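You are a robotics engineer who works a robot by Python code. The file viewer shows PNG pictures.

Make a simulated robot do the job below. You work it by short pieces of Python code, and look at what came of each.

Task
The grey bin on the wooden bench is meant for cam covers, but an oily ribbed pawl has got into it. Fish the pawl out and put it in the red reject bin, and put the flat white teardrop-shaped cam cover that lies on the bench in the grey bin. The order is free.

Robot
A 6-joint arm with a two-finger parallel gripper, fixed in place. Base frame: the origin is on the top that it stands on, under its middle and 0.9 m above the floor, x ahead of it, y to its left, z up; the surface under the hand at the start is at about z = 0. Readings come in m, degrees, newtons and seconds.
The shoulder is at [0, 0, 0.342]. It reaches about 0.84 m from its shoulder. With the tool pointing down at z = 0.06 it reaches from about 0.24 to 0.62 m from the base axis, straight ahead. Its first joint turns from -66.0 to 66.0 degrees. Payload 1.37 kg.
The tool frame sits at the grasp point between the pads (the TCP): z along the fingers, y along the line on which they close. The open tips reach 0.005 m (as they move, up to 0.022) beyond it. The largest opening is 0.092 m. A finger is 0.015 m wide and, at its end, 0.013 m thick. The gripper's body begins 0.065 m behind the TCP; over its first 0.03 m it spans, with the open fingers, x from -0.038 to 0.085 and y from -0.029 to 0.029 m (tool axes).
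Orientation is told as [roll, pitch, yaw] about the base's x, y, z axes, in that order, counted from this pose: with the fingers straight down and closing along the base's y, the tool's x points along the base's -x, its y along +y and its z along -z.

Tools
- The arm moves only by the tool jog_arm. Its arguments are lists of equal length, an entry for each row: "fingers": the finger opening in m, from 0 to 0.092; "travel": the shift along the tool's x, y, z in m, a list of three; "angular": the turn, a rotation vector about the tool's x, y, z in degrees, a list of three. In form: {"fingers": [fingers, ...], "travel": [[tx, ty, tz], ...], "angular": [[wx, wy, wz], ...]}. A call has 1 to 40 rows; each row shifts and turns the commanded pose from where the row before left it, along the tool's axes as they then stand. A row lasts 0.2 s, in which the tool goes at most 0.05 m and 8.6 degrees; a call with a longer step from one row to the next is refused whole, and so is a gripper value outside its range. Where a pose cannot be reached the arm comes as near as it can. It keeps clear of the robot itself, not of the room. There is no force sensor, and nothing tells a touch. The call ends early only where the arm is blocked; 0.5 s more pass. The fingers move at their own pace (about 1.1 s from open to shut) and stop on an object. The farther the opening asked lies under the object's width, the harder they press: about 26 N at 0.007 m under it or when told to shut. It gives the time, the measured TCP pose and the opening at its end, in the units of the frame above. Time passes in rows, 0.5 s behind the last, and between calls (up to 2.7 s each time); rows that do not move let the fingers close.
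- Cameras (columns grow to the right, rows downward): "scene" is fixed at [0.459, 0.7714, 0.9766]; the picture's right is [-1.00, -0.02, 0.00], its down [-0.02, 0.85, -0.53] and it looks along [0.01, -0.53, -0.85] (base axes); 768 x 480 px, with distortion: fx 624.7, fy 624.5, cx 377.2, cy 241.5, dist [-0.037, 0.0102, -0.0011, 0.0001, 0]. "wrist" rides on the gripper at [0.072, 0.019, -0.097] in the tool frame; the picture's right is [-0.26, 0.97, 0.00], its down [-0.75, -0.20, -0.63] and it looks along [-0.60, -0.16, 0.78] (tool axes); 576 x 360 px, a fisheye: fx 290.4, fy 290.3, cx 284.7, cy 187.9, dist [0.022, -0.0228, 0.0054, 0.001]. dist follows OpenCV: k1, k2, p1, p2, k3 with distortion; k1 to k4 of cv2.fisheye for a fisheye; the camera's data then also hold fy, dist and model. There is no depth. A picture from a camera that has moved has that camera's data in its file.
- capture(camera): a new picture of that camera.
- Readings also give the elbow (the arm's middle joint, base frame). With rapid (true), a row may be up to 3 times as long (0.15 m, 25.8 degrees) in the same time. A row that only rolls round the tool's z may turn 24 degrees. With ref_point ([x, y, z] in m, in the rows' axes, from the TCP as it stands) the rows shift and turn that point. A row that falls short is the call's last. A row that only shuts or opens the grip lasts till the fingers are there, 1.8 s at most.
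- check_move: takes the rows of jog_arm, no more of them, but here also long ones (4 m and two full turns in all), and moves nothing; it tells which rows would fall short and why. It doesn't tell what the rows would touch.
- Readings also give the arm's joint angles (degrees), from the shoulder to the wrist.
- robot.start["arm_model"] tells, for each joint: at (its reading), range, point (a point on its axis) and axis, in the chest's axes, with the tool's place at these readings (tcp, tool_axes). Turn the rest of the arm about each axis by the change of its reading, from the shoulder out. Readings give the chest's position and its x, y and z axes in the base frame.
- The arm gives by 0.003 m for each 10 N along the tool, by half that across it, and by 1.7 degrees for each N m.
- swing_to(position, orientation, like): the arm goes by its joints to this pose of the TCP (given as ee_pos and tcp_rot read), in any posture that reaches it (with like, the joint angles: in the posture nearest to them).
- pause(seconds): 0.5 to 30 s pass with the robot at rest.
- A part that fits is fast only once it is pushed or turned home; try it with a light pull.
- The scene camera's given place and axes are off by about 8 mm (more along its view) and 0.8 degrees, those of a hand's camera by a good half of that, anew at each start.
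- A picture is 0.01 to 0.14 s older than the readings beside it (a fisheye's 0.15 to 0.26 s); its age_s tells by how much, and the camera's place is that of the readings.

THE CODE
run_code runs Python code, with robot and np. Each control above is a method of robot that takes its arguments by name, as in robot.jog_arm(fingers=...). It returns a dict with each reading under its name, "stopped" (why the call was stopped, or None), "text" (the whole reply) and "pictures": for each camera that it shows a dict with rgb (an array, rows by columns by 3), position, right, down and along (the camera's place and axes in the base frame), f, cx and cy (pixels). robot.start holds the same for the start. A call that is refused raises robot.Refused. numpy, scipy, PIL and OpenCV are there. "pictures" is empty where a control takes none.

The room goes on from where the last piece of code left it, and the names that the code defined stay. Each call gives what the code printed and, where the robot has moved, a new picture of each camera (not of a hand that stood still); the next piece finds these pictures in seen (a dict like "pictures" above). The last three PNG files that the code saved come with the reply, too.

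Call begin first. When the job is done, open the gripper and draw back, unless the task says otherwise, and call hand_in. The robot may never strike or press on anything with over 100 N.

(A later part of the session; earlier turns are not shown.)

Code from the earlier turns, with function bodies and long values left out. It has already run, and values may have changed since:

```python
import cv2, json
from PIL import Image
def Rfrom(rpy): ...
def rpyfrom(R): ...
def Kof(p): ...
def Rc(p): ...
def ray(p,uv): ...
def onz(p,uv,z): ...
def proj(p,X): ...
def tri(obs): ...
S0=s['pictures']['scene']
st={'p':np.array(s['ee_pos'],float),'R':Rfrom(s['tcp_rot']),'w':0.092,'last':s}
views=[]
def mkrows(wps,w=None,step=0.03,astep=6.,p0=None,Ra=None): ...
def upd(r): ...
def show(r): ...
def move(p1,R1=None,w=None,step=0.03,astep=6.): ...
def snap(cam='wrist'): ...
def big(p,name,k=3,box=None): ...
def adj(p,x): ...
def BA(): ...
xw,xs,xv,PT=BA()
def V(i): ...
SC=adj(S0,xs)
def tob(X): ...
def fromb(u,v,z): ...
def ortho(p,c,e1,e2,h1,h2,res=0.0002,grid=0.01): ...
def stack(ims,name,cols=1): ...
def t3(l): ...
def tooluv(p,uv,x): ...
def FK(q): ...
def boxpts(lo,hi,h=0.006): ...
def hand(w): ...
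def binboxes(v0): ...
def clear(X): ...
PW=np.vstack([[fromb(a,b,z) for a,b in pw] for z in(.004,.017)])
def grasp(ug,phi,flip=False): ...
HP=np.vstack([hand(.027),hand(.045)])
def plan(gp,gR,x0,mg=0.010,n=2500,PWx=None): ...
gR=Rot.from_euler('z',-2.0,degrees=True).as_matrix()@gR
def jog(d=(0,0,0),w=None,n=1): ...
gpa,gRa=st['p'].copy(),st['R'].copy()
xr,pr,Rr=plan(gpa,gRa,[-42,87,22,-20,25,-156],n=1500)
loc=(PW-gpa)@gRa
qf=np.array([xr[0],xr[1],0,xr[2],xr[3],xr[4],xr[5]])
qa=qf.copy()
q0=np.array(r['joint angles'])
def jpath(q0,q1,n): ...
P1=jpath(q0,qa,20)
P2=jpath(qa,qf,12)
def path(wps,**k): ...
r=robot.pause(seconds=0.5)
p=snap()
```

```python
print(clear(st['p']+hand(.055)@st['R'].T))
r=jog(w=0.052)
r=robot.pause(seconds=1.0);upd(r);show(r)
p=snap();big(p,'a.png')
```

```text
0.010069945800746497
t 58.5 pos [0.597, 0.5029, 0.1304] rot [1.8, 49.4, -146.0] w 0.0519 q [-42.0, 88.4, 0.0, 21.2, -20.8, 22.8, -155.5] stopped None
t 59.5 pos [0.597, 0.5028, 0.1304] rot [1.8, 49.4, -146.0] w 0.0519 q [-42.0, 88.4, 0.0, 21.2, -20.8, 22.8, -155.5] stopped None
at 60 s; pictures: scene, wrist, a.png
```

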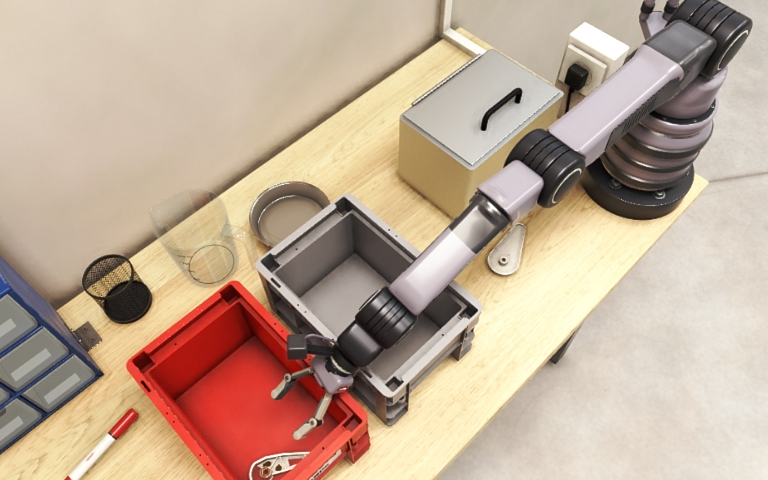

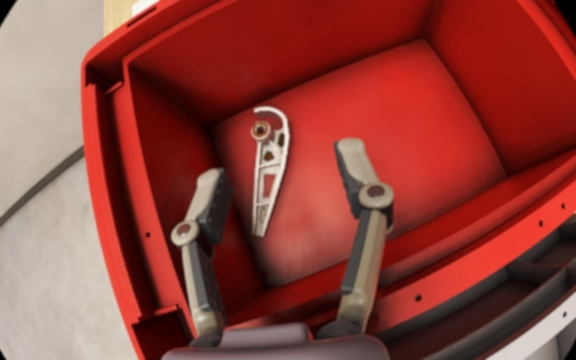

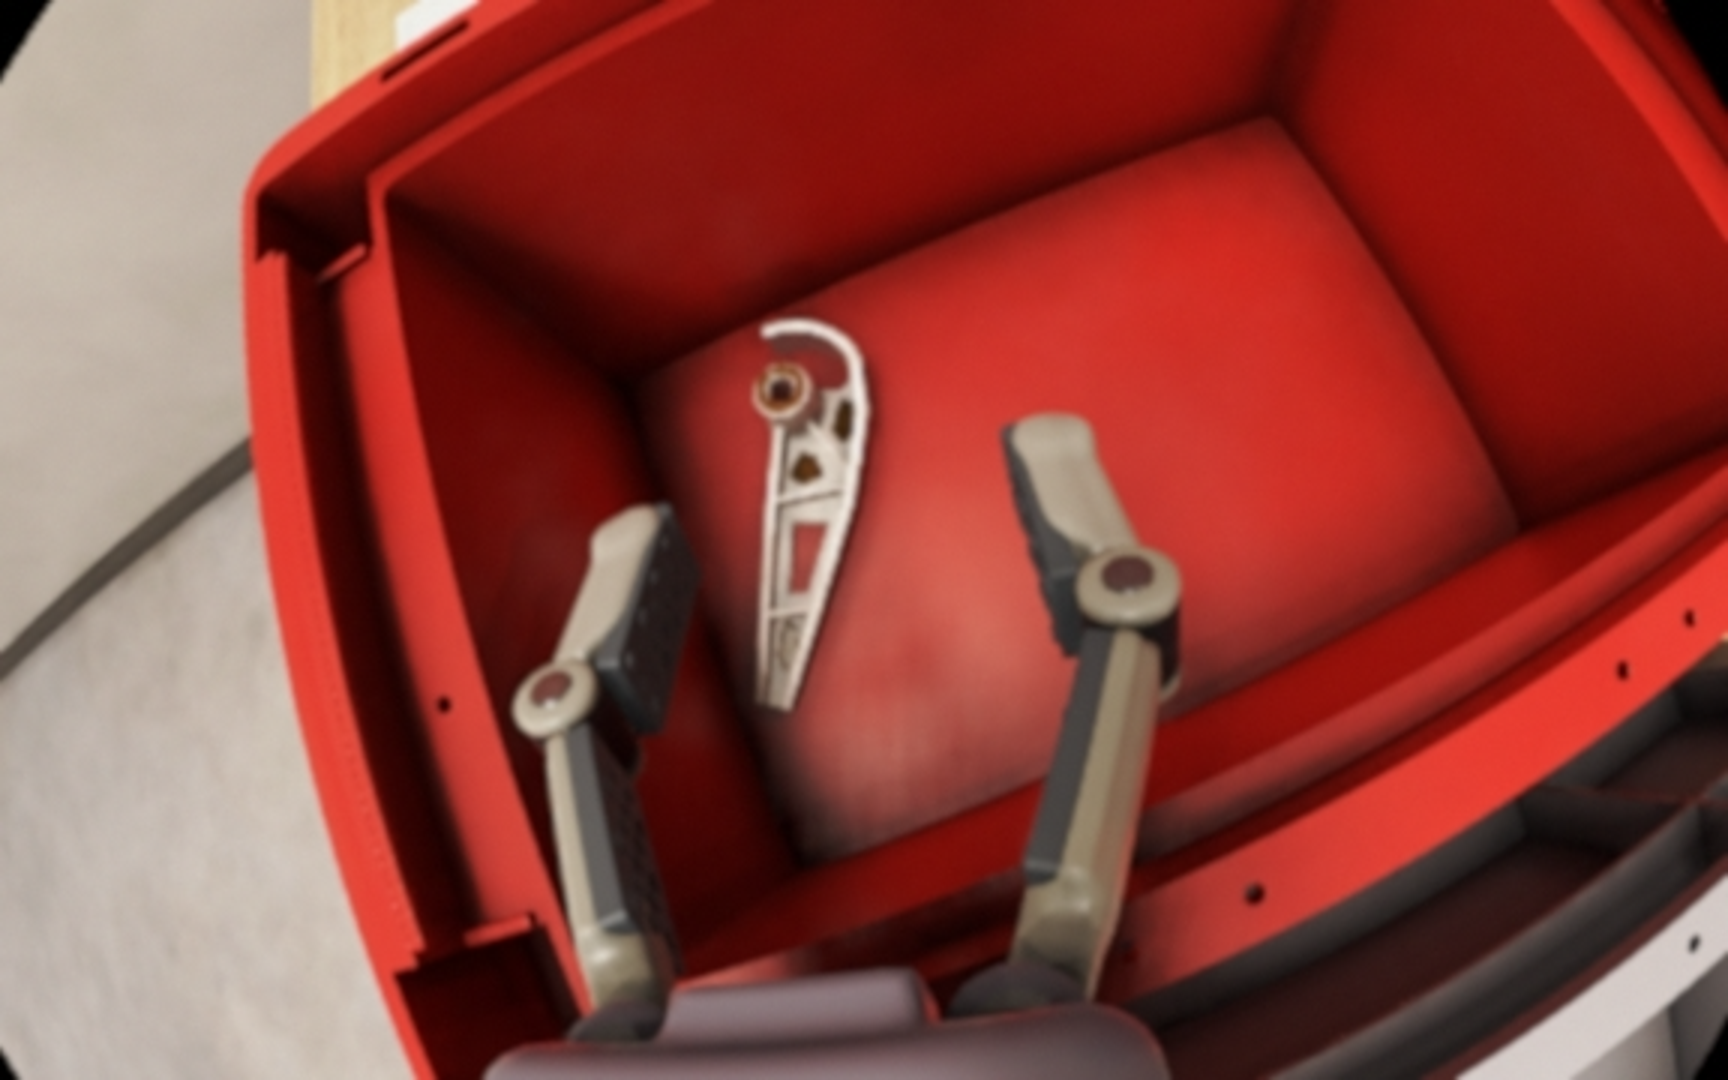

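```python
r=path(P2[::-1][1:]+[P1[-1]])
r=path(P1[::-1][1::2]+[(np.array([0.46,0.31,0.26]),Rfrom([0,0,130]))])
r=move([0.30,0.20,0.24],Rfrom([0,0,80]))
r=robot.pause(seconds=0.5);upd(r)
p=snap();big(p,'b.png')
ex,ey=np.array([1.,0,0]),np.array([0,1.,0])
stack([ortho(q,[0.255,0.17,0.005],ex,ey,0.06,0.07,res=0.00025) for q in [V(2),V(3),V(5),SC]],'a.png',2)
```

```text
t 62.4 pos [0.6115, 0.5145, 0.2732] rot [-0.8, 58.0, -147.8] w 0.0519 q [-41.9, 75.7, 0.0, 25.7, -20.1, 22.1, -156.1] stopped None
t 67.1 pos [0.4613, 0.3104, 0.259] rot [-0.1, 0.2, 130.2] w 0.0519 q [-33.9, 49.1, 0.0, 68.0, -0.1, 62.8, -96.2] stopped None
t 69.2 pos [0.2993, 0.2011, 0.24] rot [0.0, 0.0, 79.6] w 0.0519 q [-33.8, 25.2, 0.0, 121.6, -0.1, 33.1, -45.8] stopped None
at 70 s; pictures: scene, wrist, b.png, a.png
```

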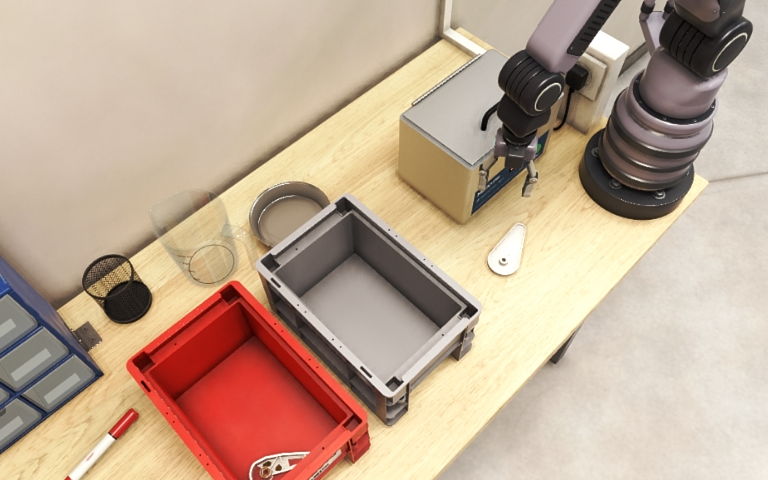

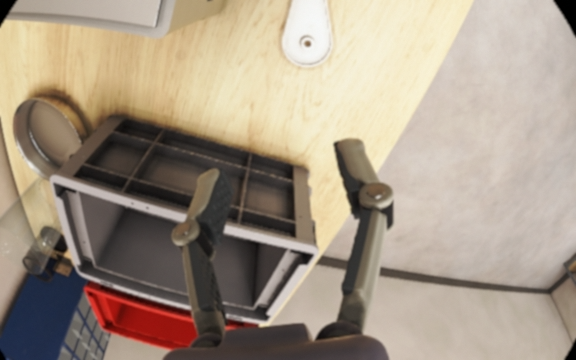

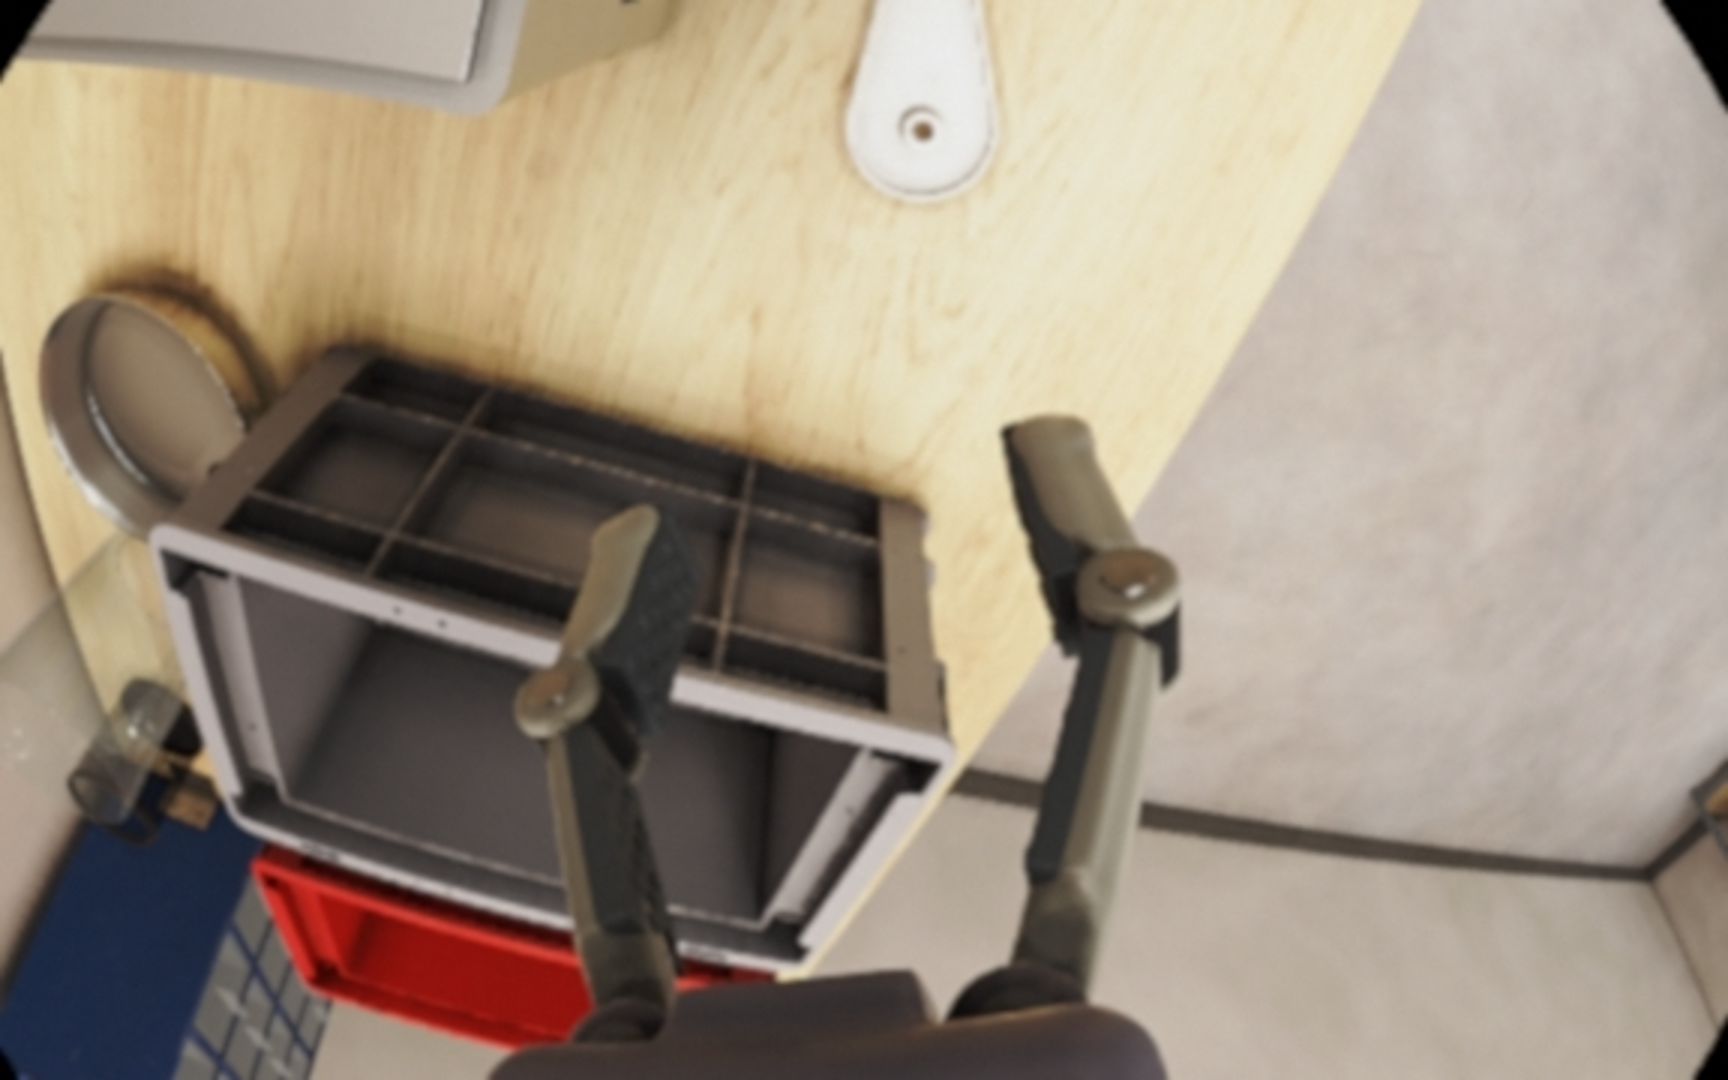

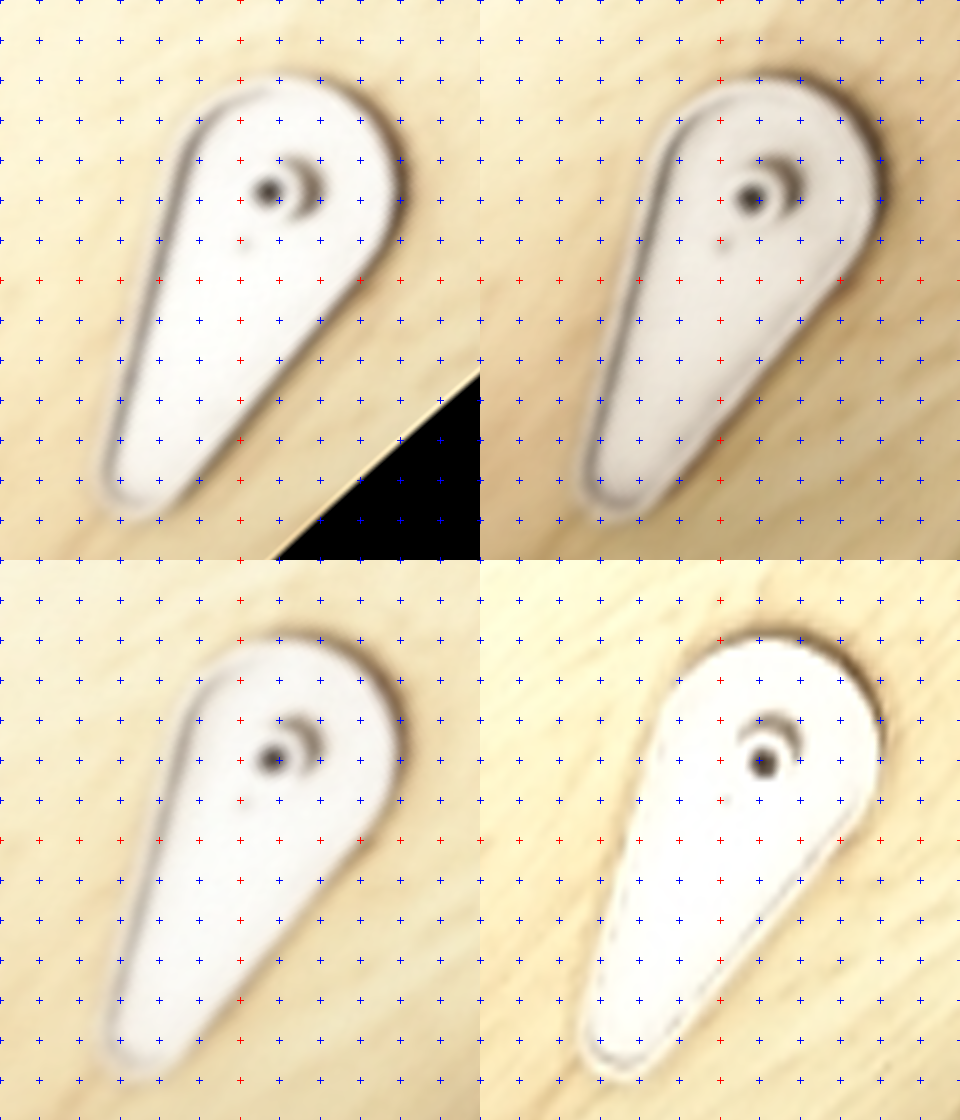

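```python
print('cleaner foot',onz(SC,[[463,224],[399,173],[547,150]],0.0))
Xc,e=tri([(SC,[472,168]),(adj(views[-1],xw),[160,35])]);print(Xc,e)
print('top',onz(SC,[[472,168],[400,118],[563,94]],Xc[2]))
hub=np.array([0.2668,0.1935,0]);ax=np.array([0.2295-0.2668,0.1195-0.1935,0]);ax/=np.linalg.norm(ax)
z=np.array([0,0,-1.]);cR=np.c_[ax,np.cross(z,ax),z];print(rpyfrom(cR))
Hh=hub+[0,0,.02]+hand(.07)@cR.T
a,b=onz(SC,[[472,168],[563,94]],Xc[2]);n_=np.cross(b-a,[0,0,1]);n_/=np.linalg.norm(n_)
print('dist to cleaner front',np.abs((Hh-a)@n_).min(),'bin',clear(Hh))
print(robot.check_move(**mkrows([(hub+[0,0,.2],cR),(hub+[0,0,.018],cR)],step=.05,astep=20))['text'])
```

```text
cleaner foot [[ 0.3329  0.1101 -0.    ]
 [ 0.4517 -0.0104  0.    ]
 [ 0.1538 -0.0698  0.    ]]
[0.336  0.1174 0.1744] [array([-0.3, -0.3]), array([1.2, 0. ])]
top [[ 0.3355  0.118   0.1744]
 [ 0.4517  0.0083  0.1744]
 [ 0.1645 -0.0491  0.1744]]
[ 0.      0.     63.2494]
dist to cleaner front 0.04989532616707352 bin 0.11545832022434166
every row is in reach
at 70 s; pictures: scene, wrist
```

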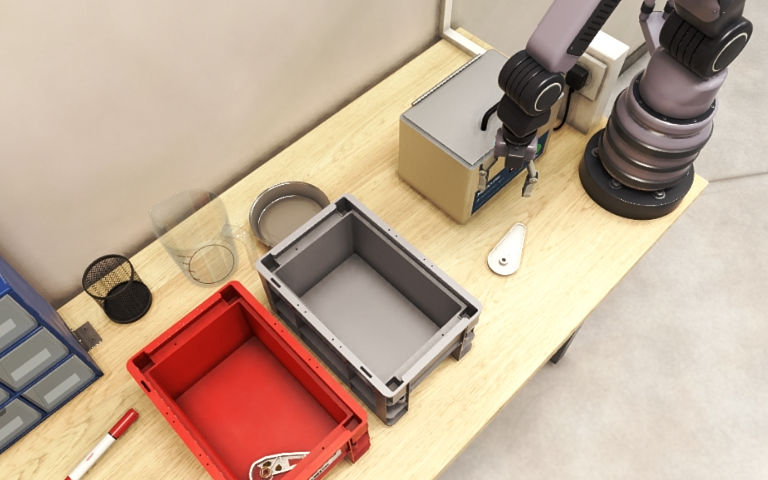

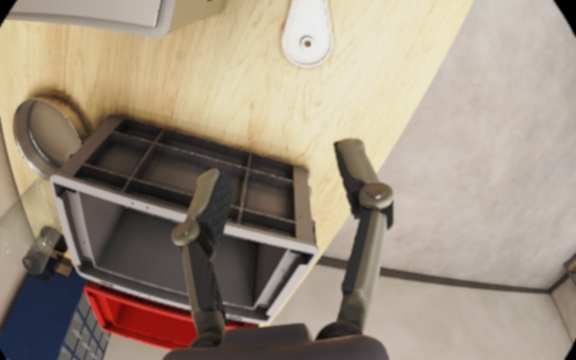

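```python
r=move(hub+[0,0,.2],cR,w=0.07)
r=move(hub+[0,0,.05],cR,step=0.02)
r=robot.pause(seconds=0.5);upd(r)
p=snap();big(p,'a.png')
ay=np.cross([0,0,1.],ax)
stack([ortho(q,hub+ax*0.03+[0,0,.006],ax,ay,0.08,0.04) for q in [adj(p,xw),V(3),V(5),SC]],'b.png',2)
```

```text
t 70.8 pos [0.2677, 0.191, 0.2009] rot [0.2, 0.0, 63.0] w 0.07 q [-35.6, 28.1, 0.0, 129.9, 0.4, 22.2, -27.9] stopped None
t 72.8 pos [0.2662, 0.1954, 0.0497] rot [0.0, 0.1, 63.1] w 0.07 q [-36.2, 54.5, 0.0, 127.4, 0.7, -1.7, -27.7] stopped None
at 73 s; pictures: scene, wrist, a.png, b.png
```

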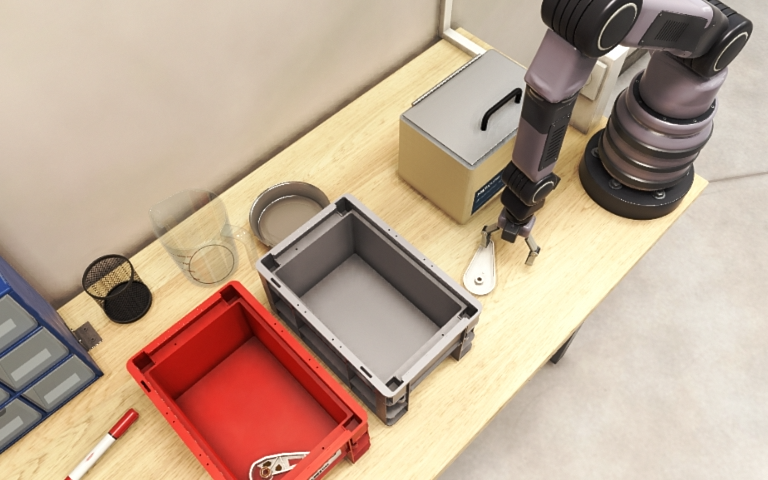

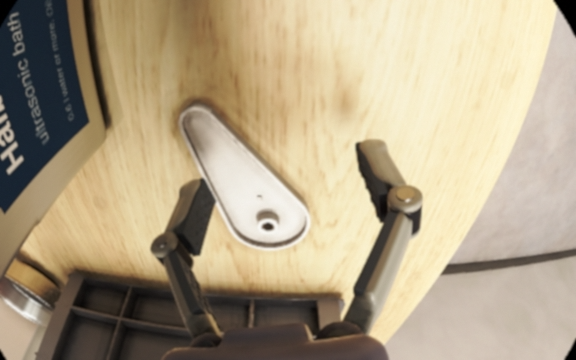

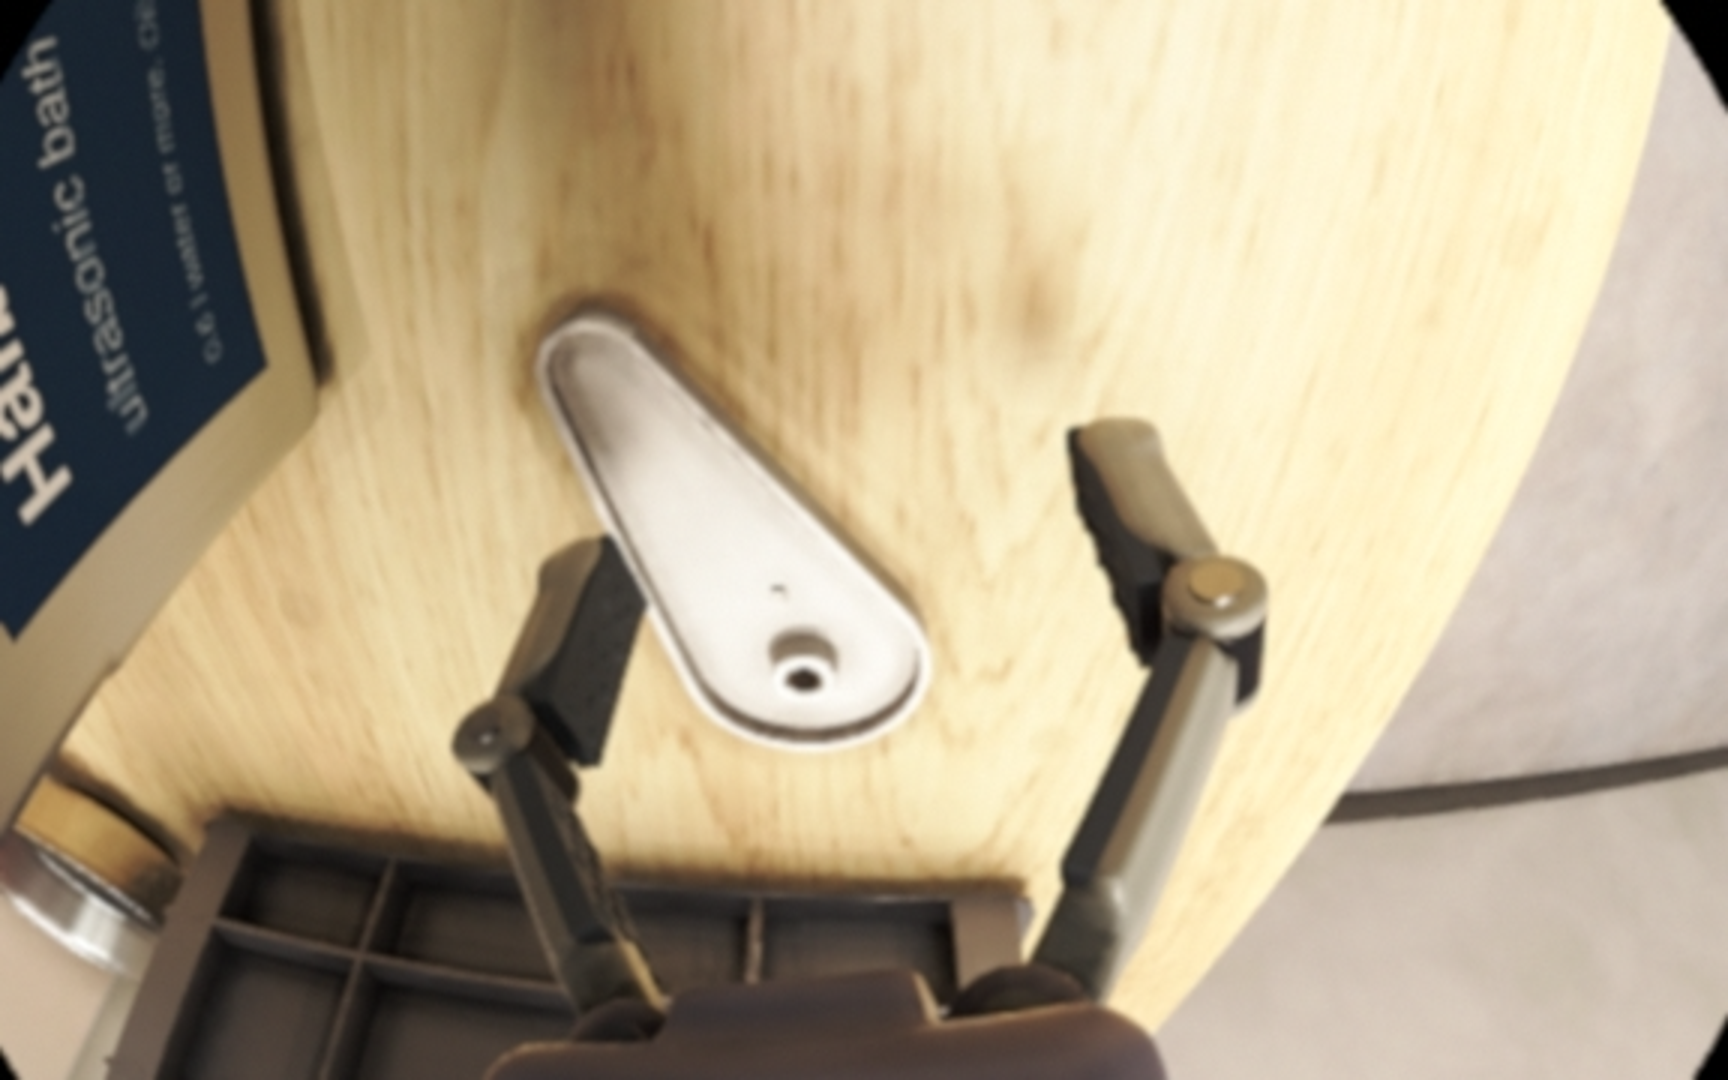

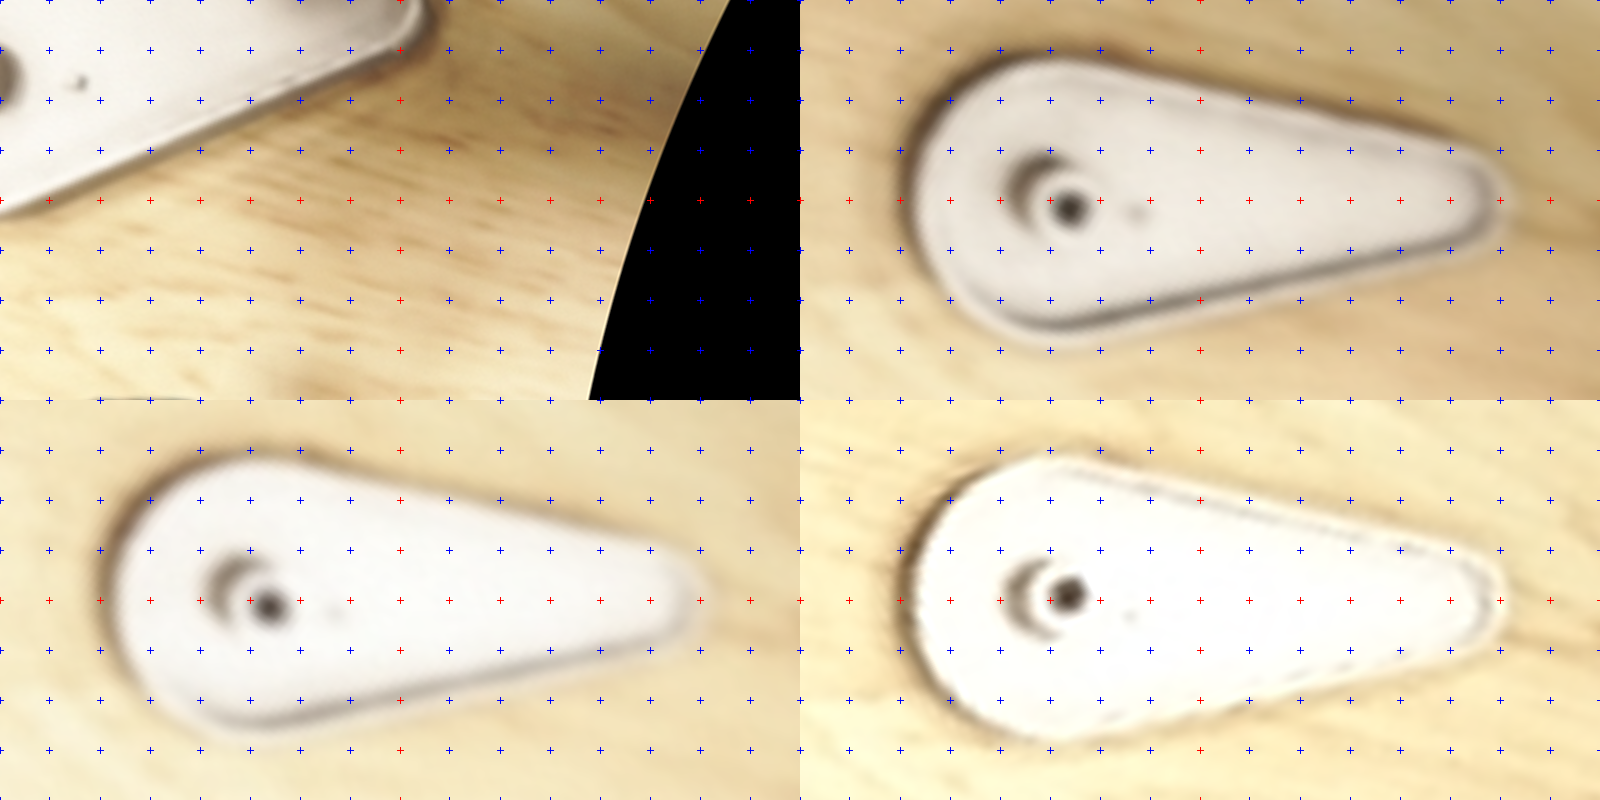

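```python
sa=snap('scene');r=robot.pause(seconds=2);upd(r);show(r);sb=snap('scene');p=snap()
d1=np.abs(cv2.GaussianBlur(sa['rgb'],(5,5),0).astype(int)-cv2.GaussianBlur(sb['rgb'],(5,5),0)).max(2);print('max change over 2 s',d1.max())
d2=np.abs(cv2.GaussianBlur(S0['rgb'],(3,3),0).astype(int)-cv2.GaussianBlur(sb['rgb'],(3,3),0)).max(2)
Image.fromarray(np.clip(d2*3,0,255).astype(np.uint8)).resize((1536,960)).save('a.png')
q=adj(p,xw);qs=adj(sb,xs)
Xh,e=tri([(q,(np.array([803,679])+.5)/3-.5),(qs,[479,279.5])]);print(Xh,e)
stack([ortho(k,[0.30,0.20,0.006],ex,ey,0.06,0.08,res=0.0002) for k in [q,qs]],'b.png',2)
```

```text
t 75.4 pos [0.2663, 0.1953, 0.0502] rot [0.0, 0.1, 63.1] w 0.07 q [-36.2, 54.4, 0.0, 127.4, 0.7, -1.7, -27.7] stopped None
max change over 2 s 4
[0.3137 0.2332 0.0109] [array([ 1.1, -0.3]), array([-0.4, -0.3])]
at 75 s; pictures: scene, wrist, a.png, b.png
```

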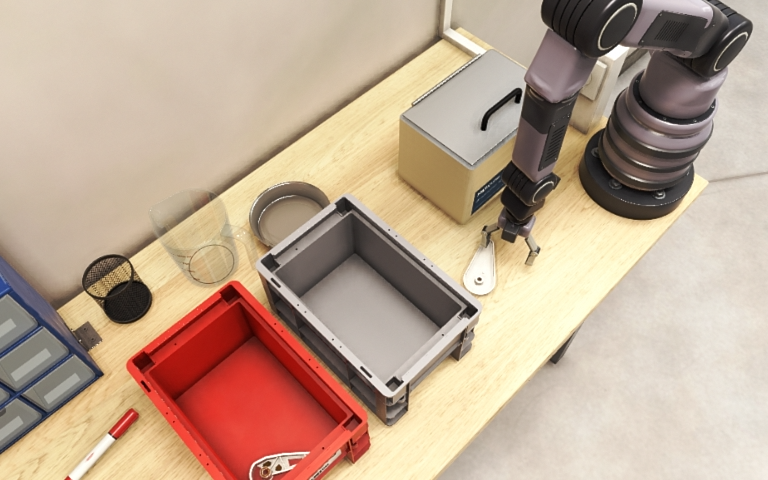

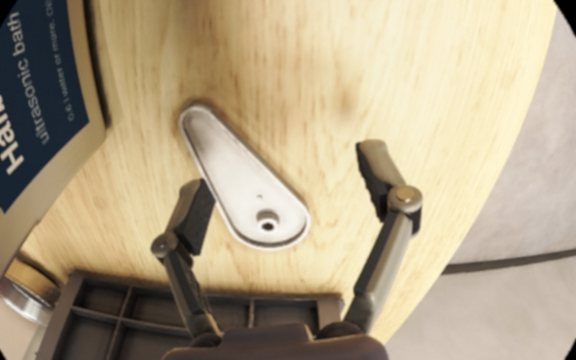

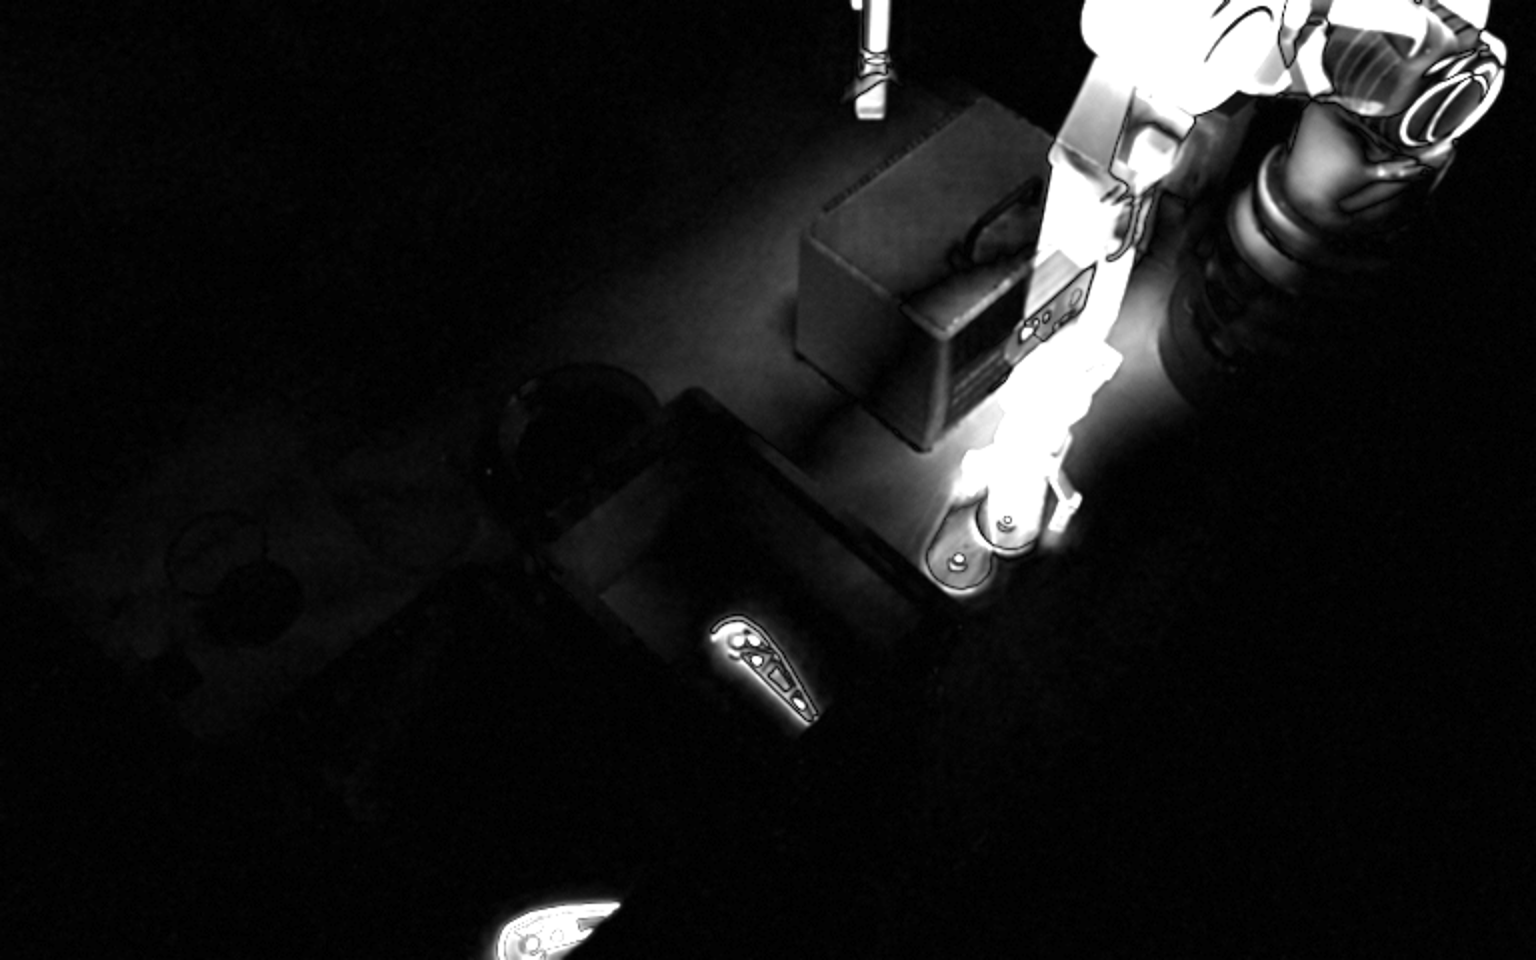

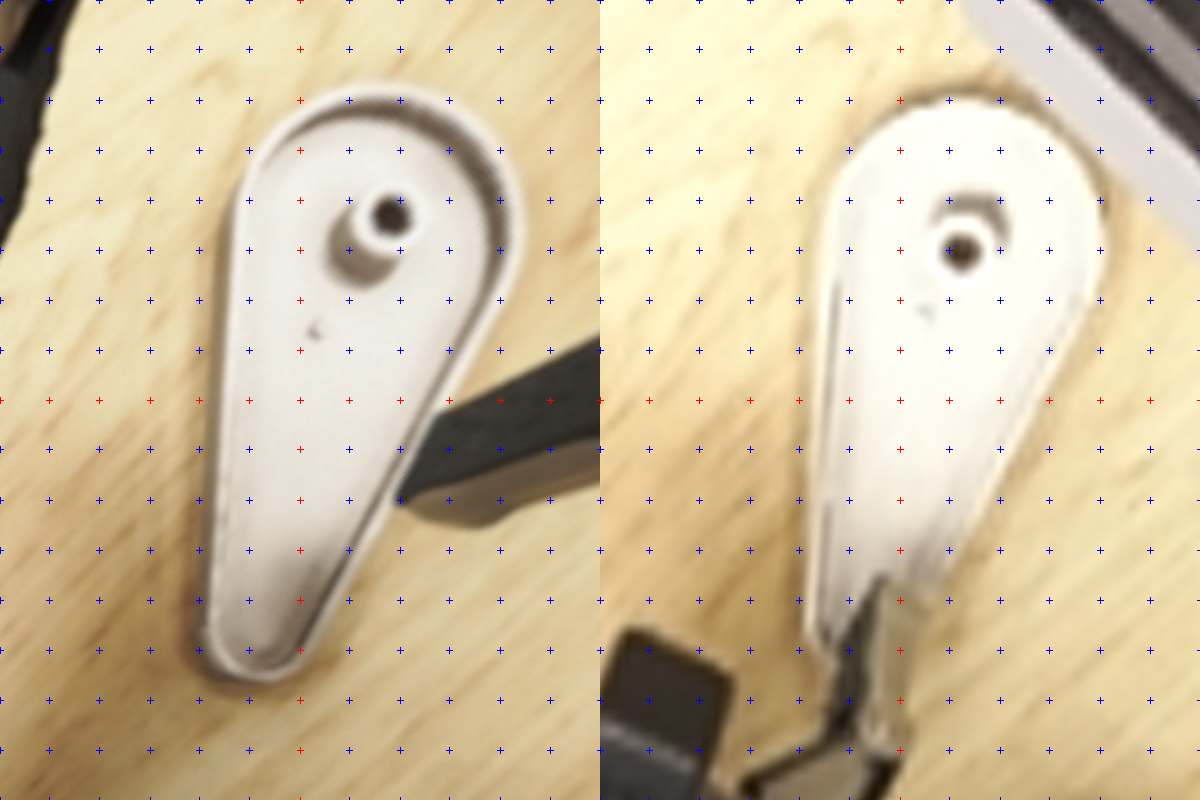

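```python
hub=np.array([0.3138,0.2332,0]);ax=np.array([0.2905-0.3138,0.1535-0.2332,0]);ax/=np.linalg.norm(ax);ay=np.cross([0,0,1.],ax)
cR=np.c_[ax,np.cross(z,ax),z];print(rpyfrom(cR))
Hh=hub+[0,0,.02]+hand(.075)@cR.T
print('dist to cleaner front',np.abs((Hh-a)@n_).min(),'bin',clear(Hh))
r=move(hub+[0,0,.045],cR,w=0.074,step=0.012,astep=3)
r=robot.pause(seconds=0.5);upd(r)
p=snap();big(p,'a.png')
stack([ortho(k,hub+ax*0.03+[0,0,.008],ax,ay,0.08,0.04) for k in [adj(p,xw),q,qs,adj(snap('scene'),xs)]],'b.png',2)
```

```text
[ 0.      0.     73.7039]
dist to cleaner front 0.04564450745964006 bin 0.05324479574232451
t 77.0 pos [0.3126, 0.2327, 0.0436] rot [0.2, 0.2, 74.1] w 0.0738 q [-36.6, 57.1, 0.0, 114.0, 0.8, 9.1, -38.3] stopped None
at 78 s; pictures: scene, wrist, a.png, b.png
```

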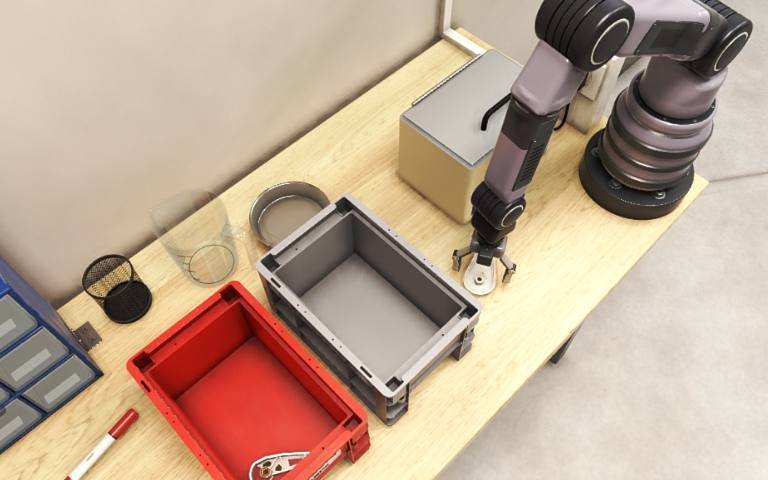

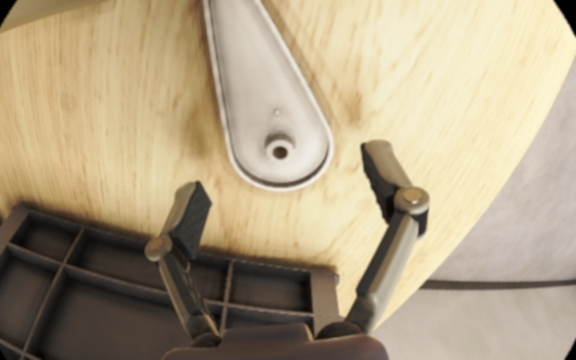

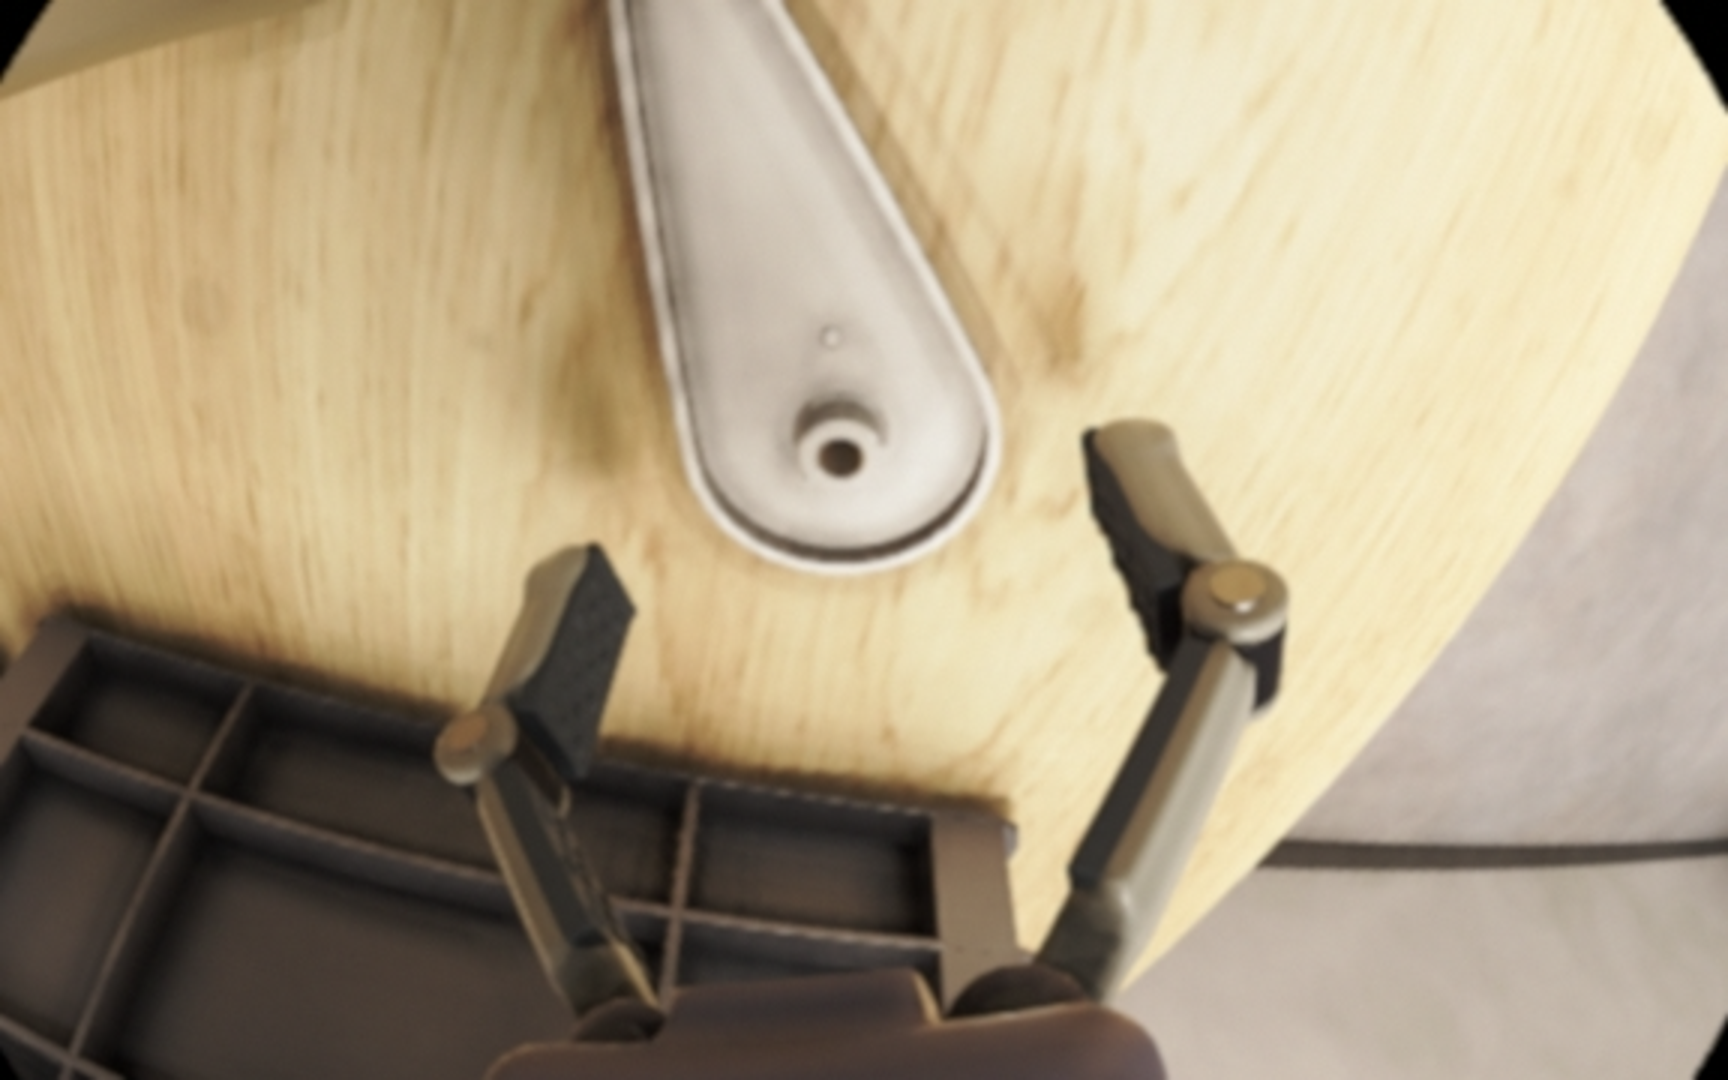

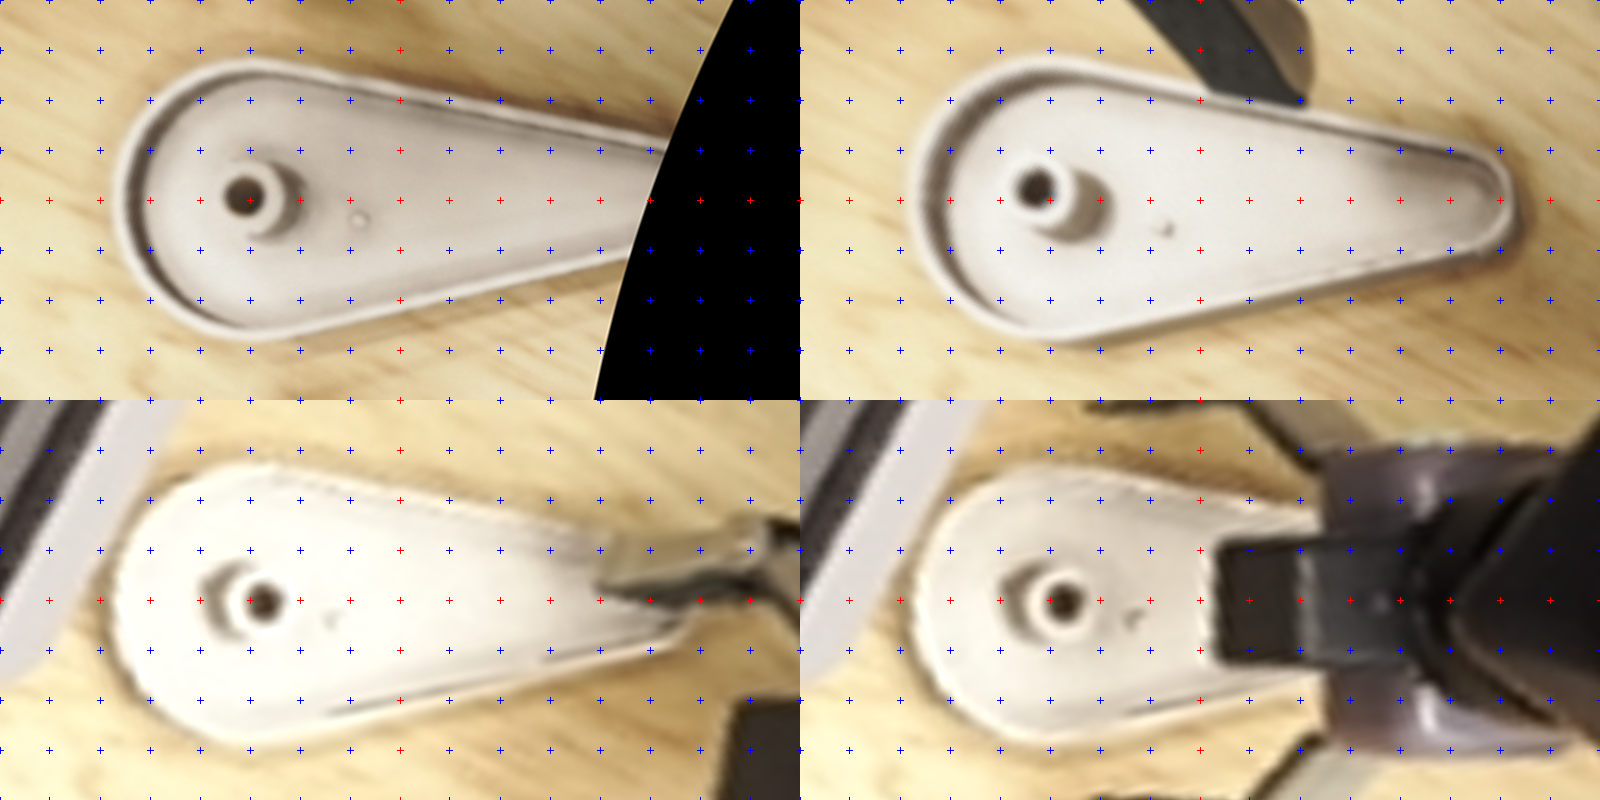

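```python
tg=hub+ax*0.001+[0,0,.0187]
r=move(tg+[0,0,.006],cR,step=0.006)
r=move(tg,cR,step=0.003)
r=robot.pause(seconds=0.5);upd(r);show(r)
p=snap();big(p,'a.png',5,(130,40,450,290))
print((st['p']-tg)@cR)
```

```text
t 78.6 pos [0.3125, 0.232, 0.0248] rot [-0.3, -0.1, 73.6] w 0.0738 q [-36.7, 60.0, 0.0, 113.0, -1.4, 6.8, -35.4] stopped None
t 79.6 pos [0.3139, 0.2335, 0.019] rot [0.3, 0.1, 73.5] w 0.0738 q [-36.5, 61.1, 0.0, 112.0, 1.0, 7.1, -38.1] stopped None
t 80.1 pos [0.3138, 0.2335, 0.0191] rot [0.3, 0.1, 73.5] w 0.0738 q [-36.5, 61.0, 0.0, 112.1, 1.0, 7.1, -38.1] stopped None
[-0.0013  0.0001 -0.0004]
at 80 s; pictures: scene, wrist, a.png
```

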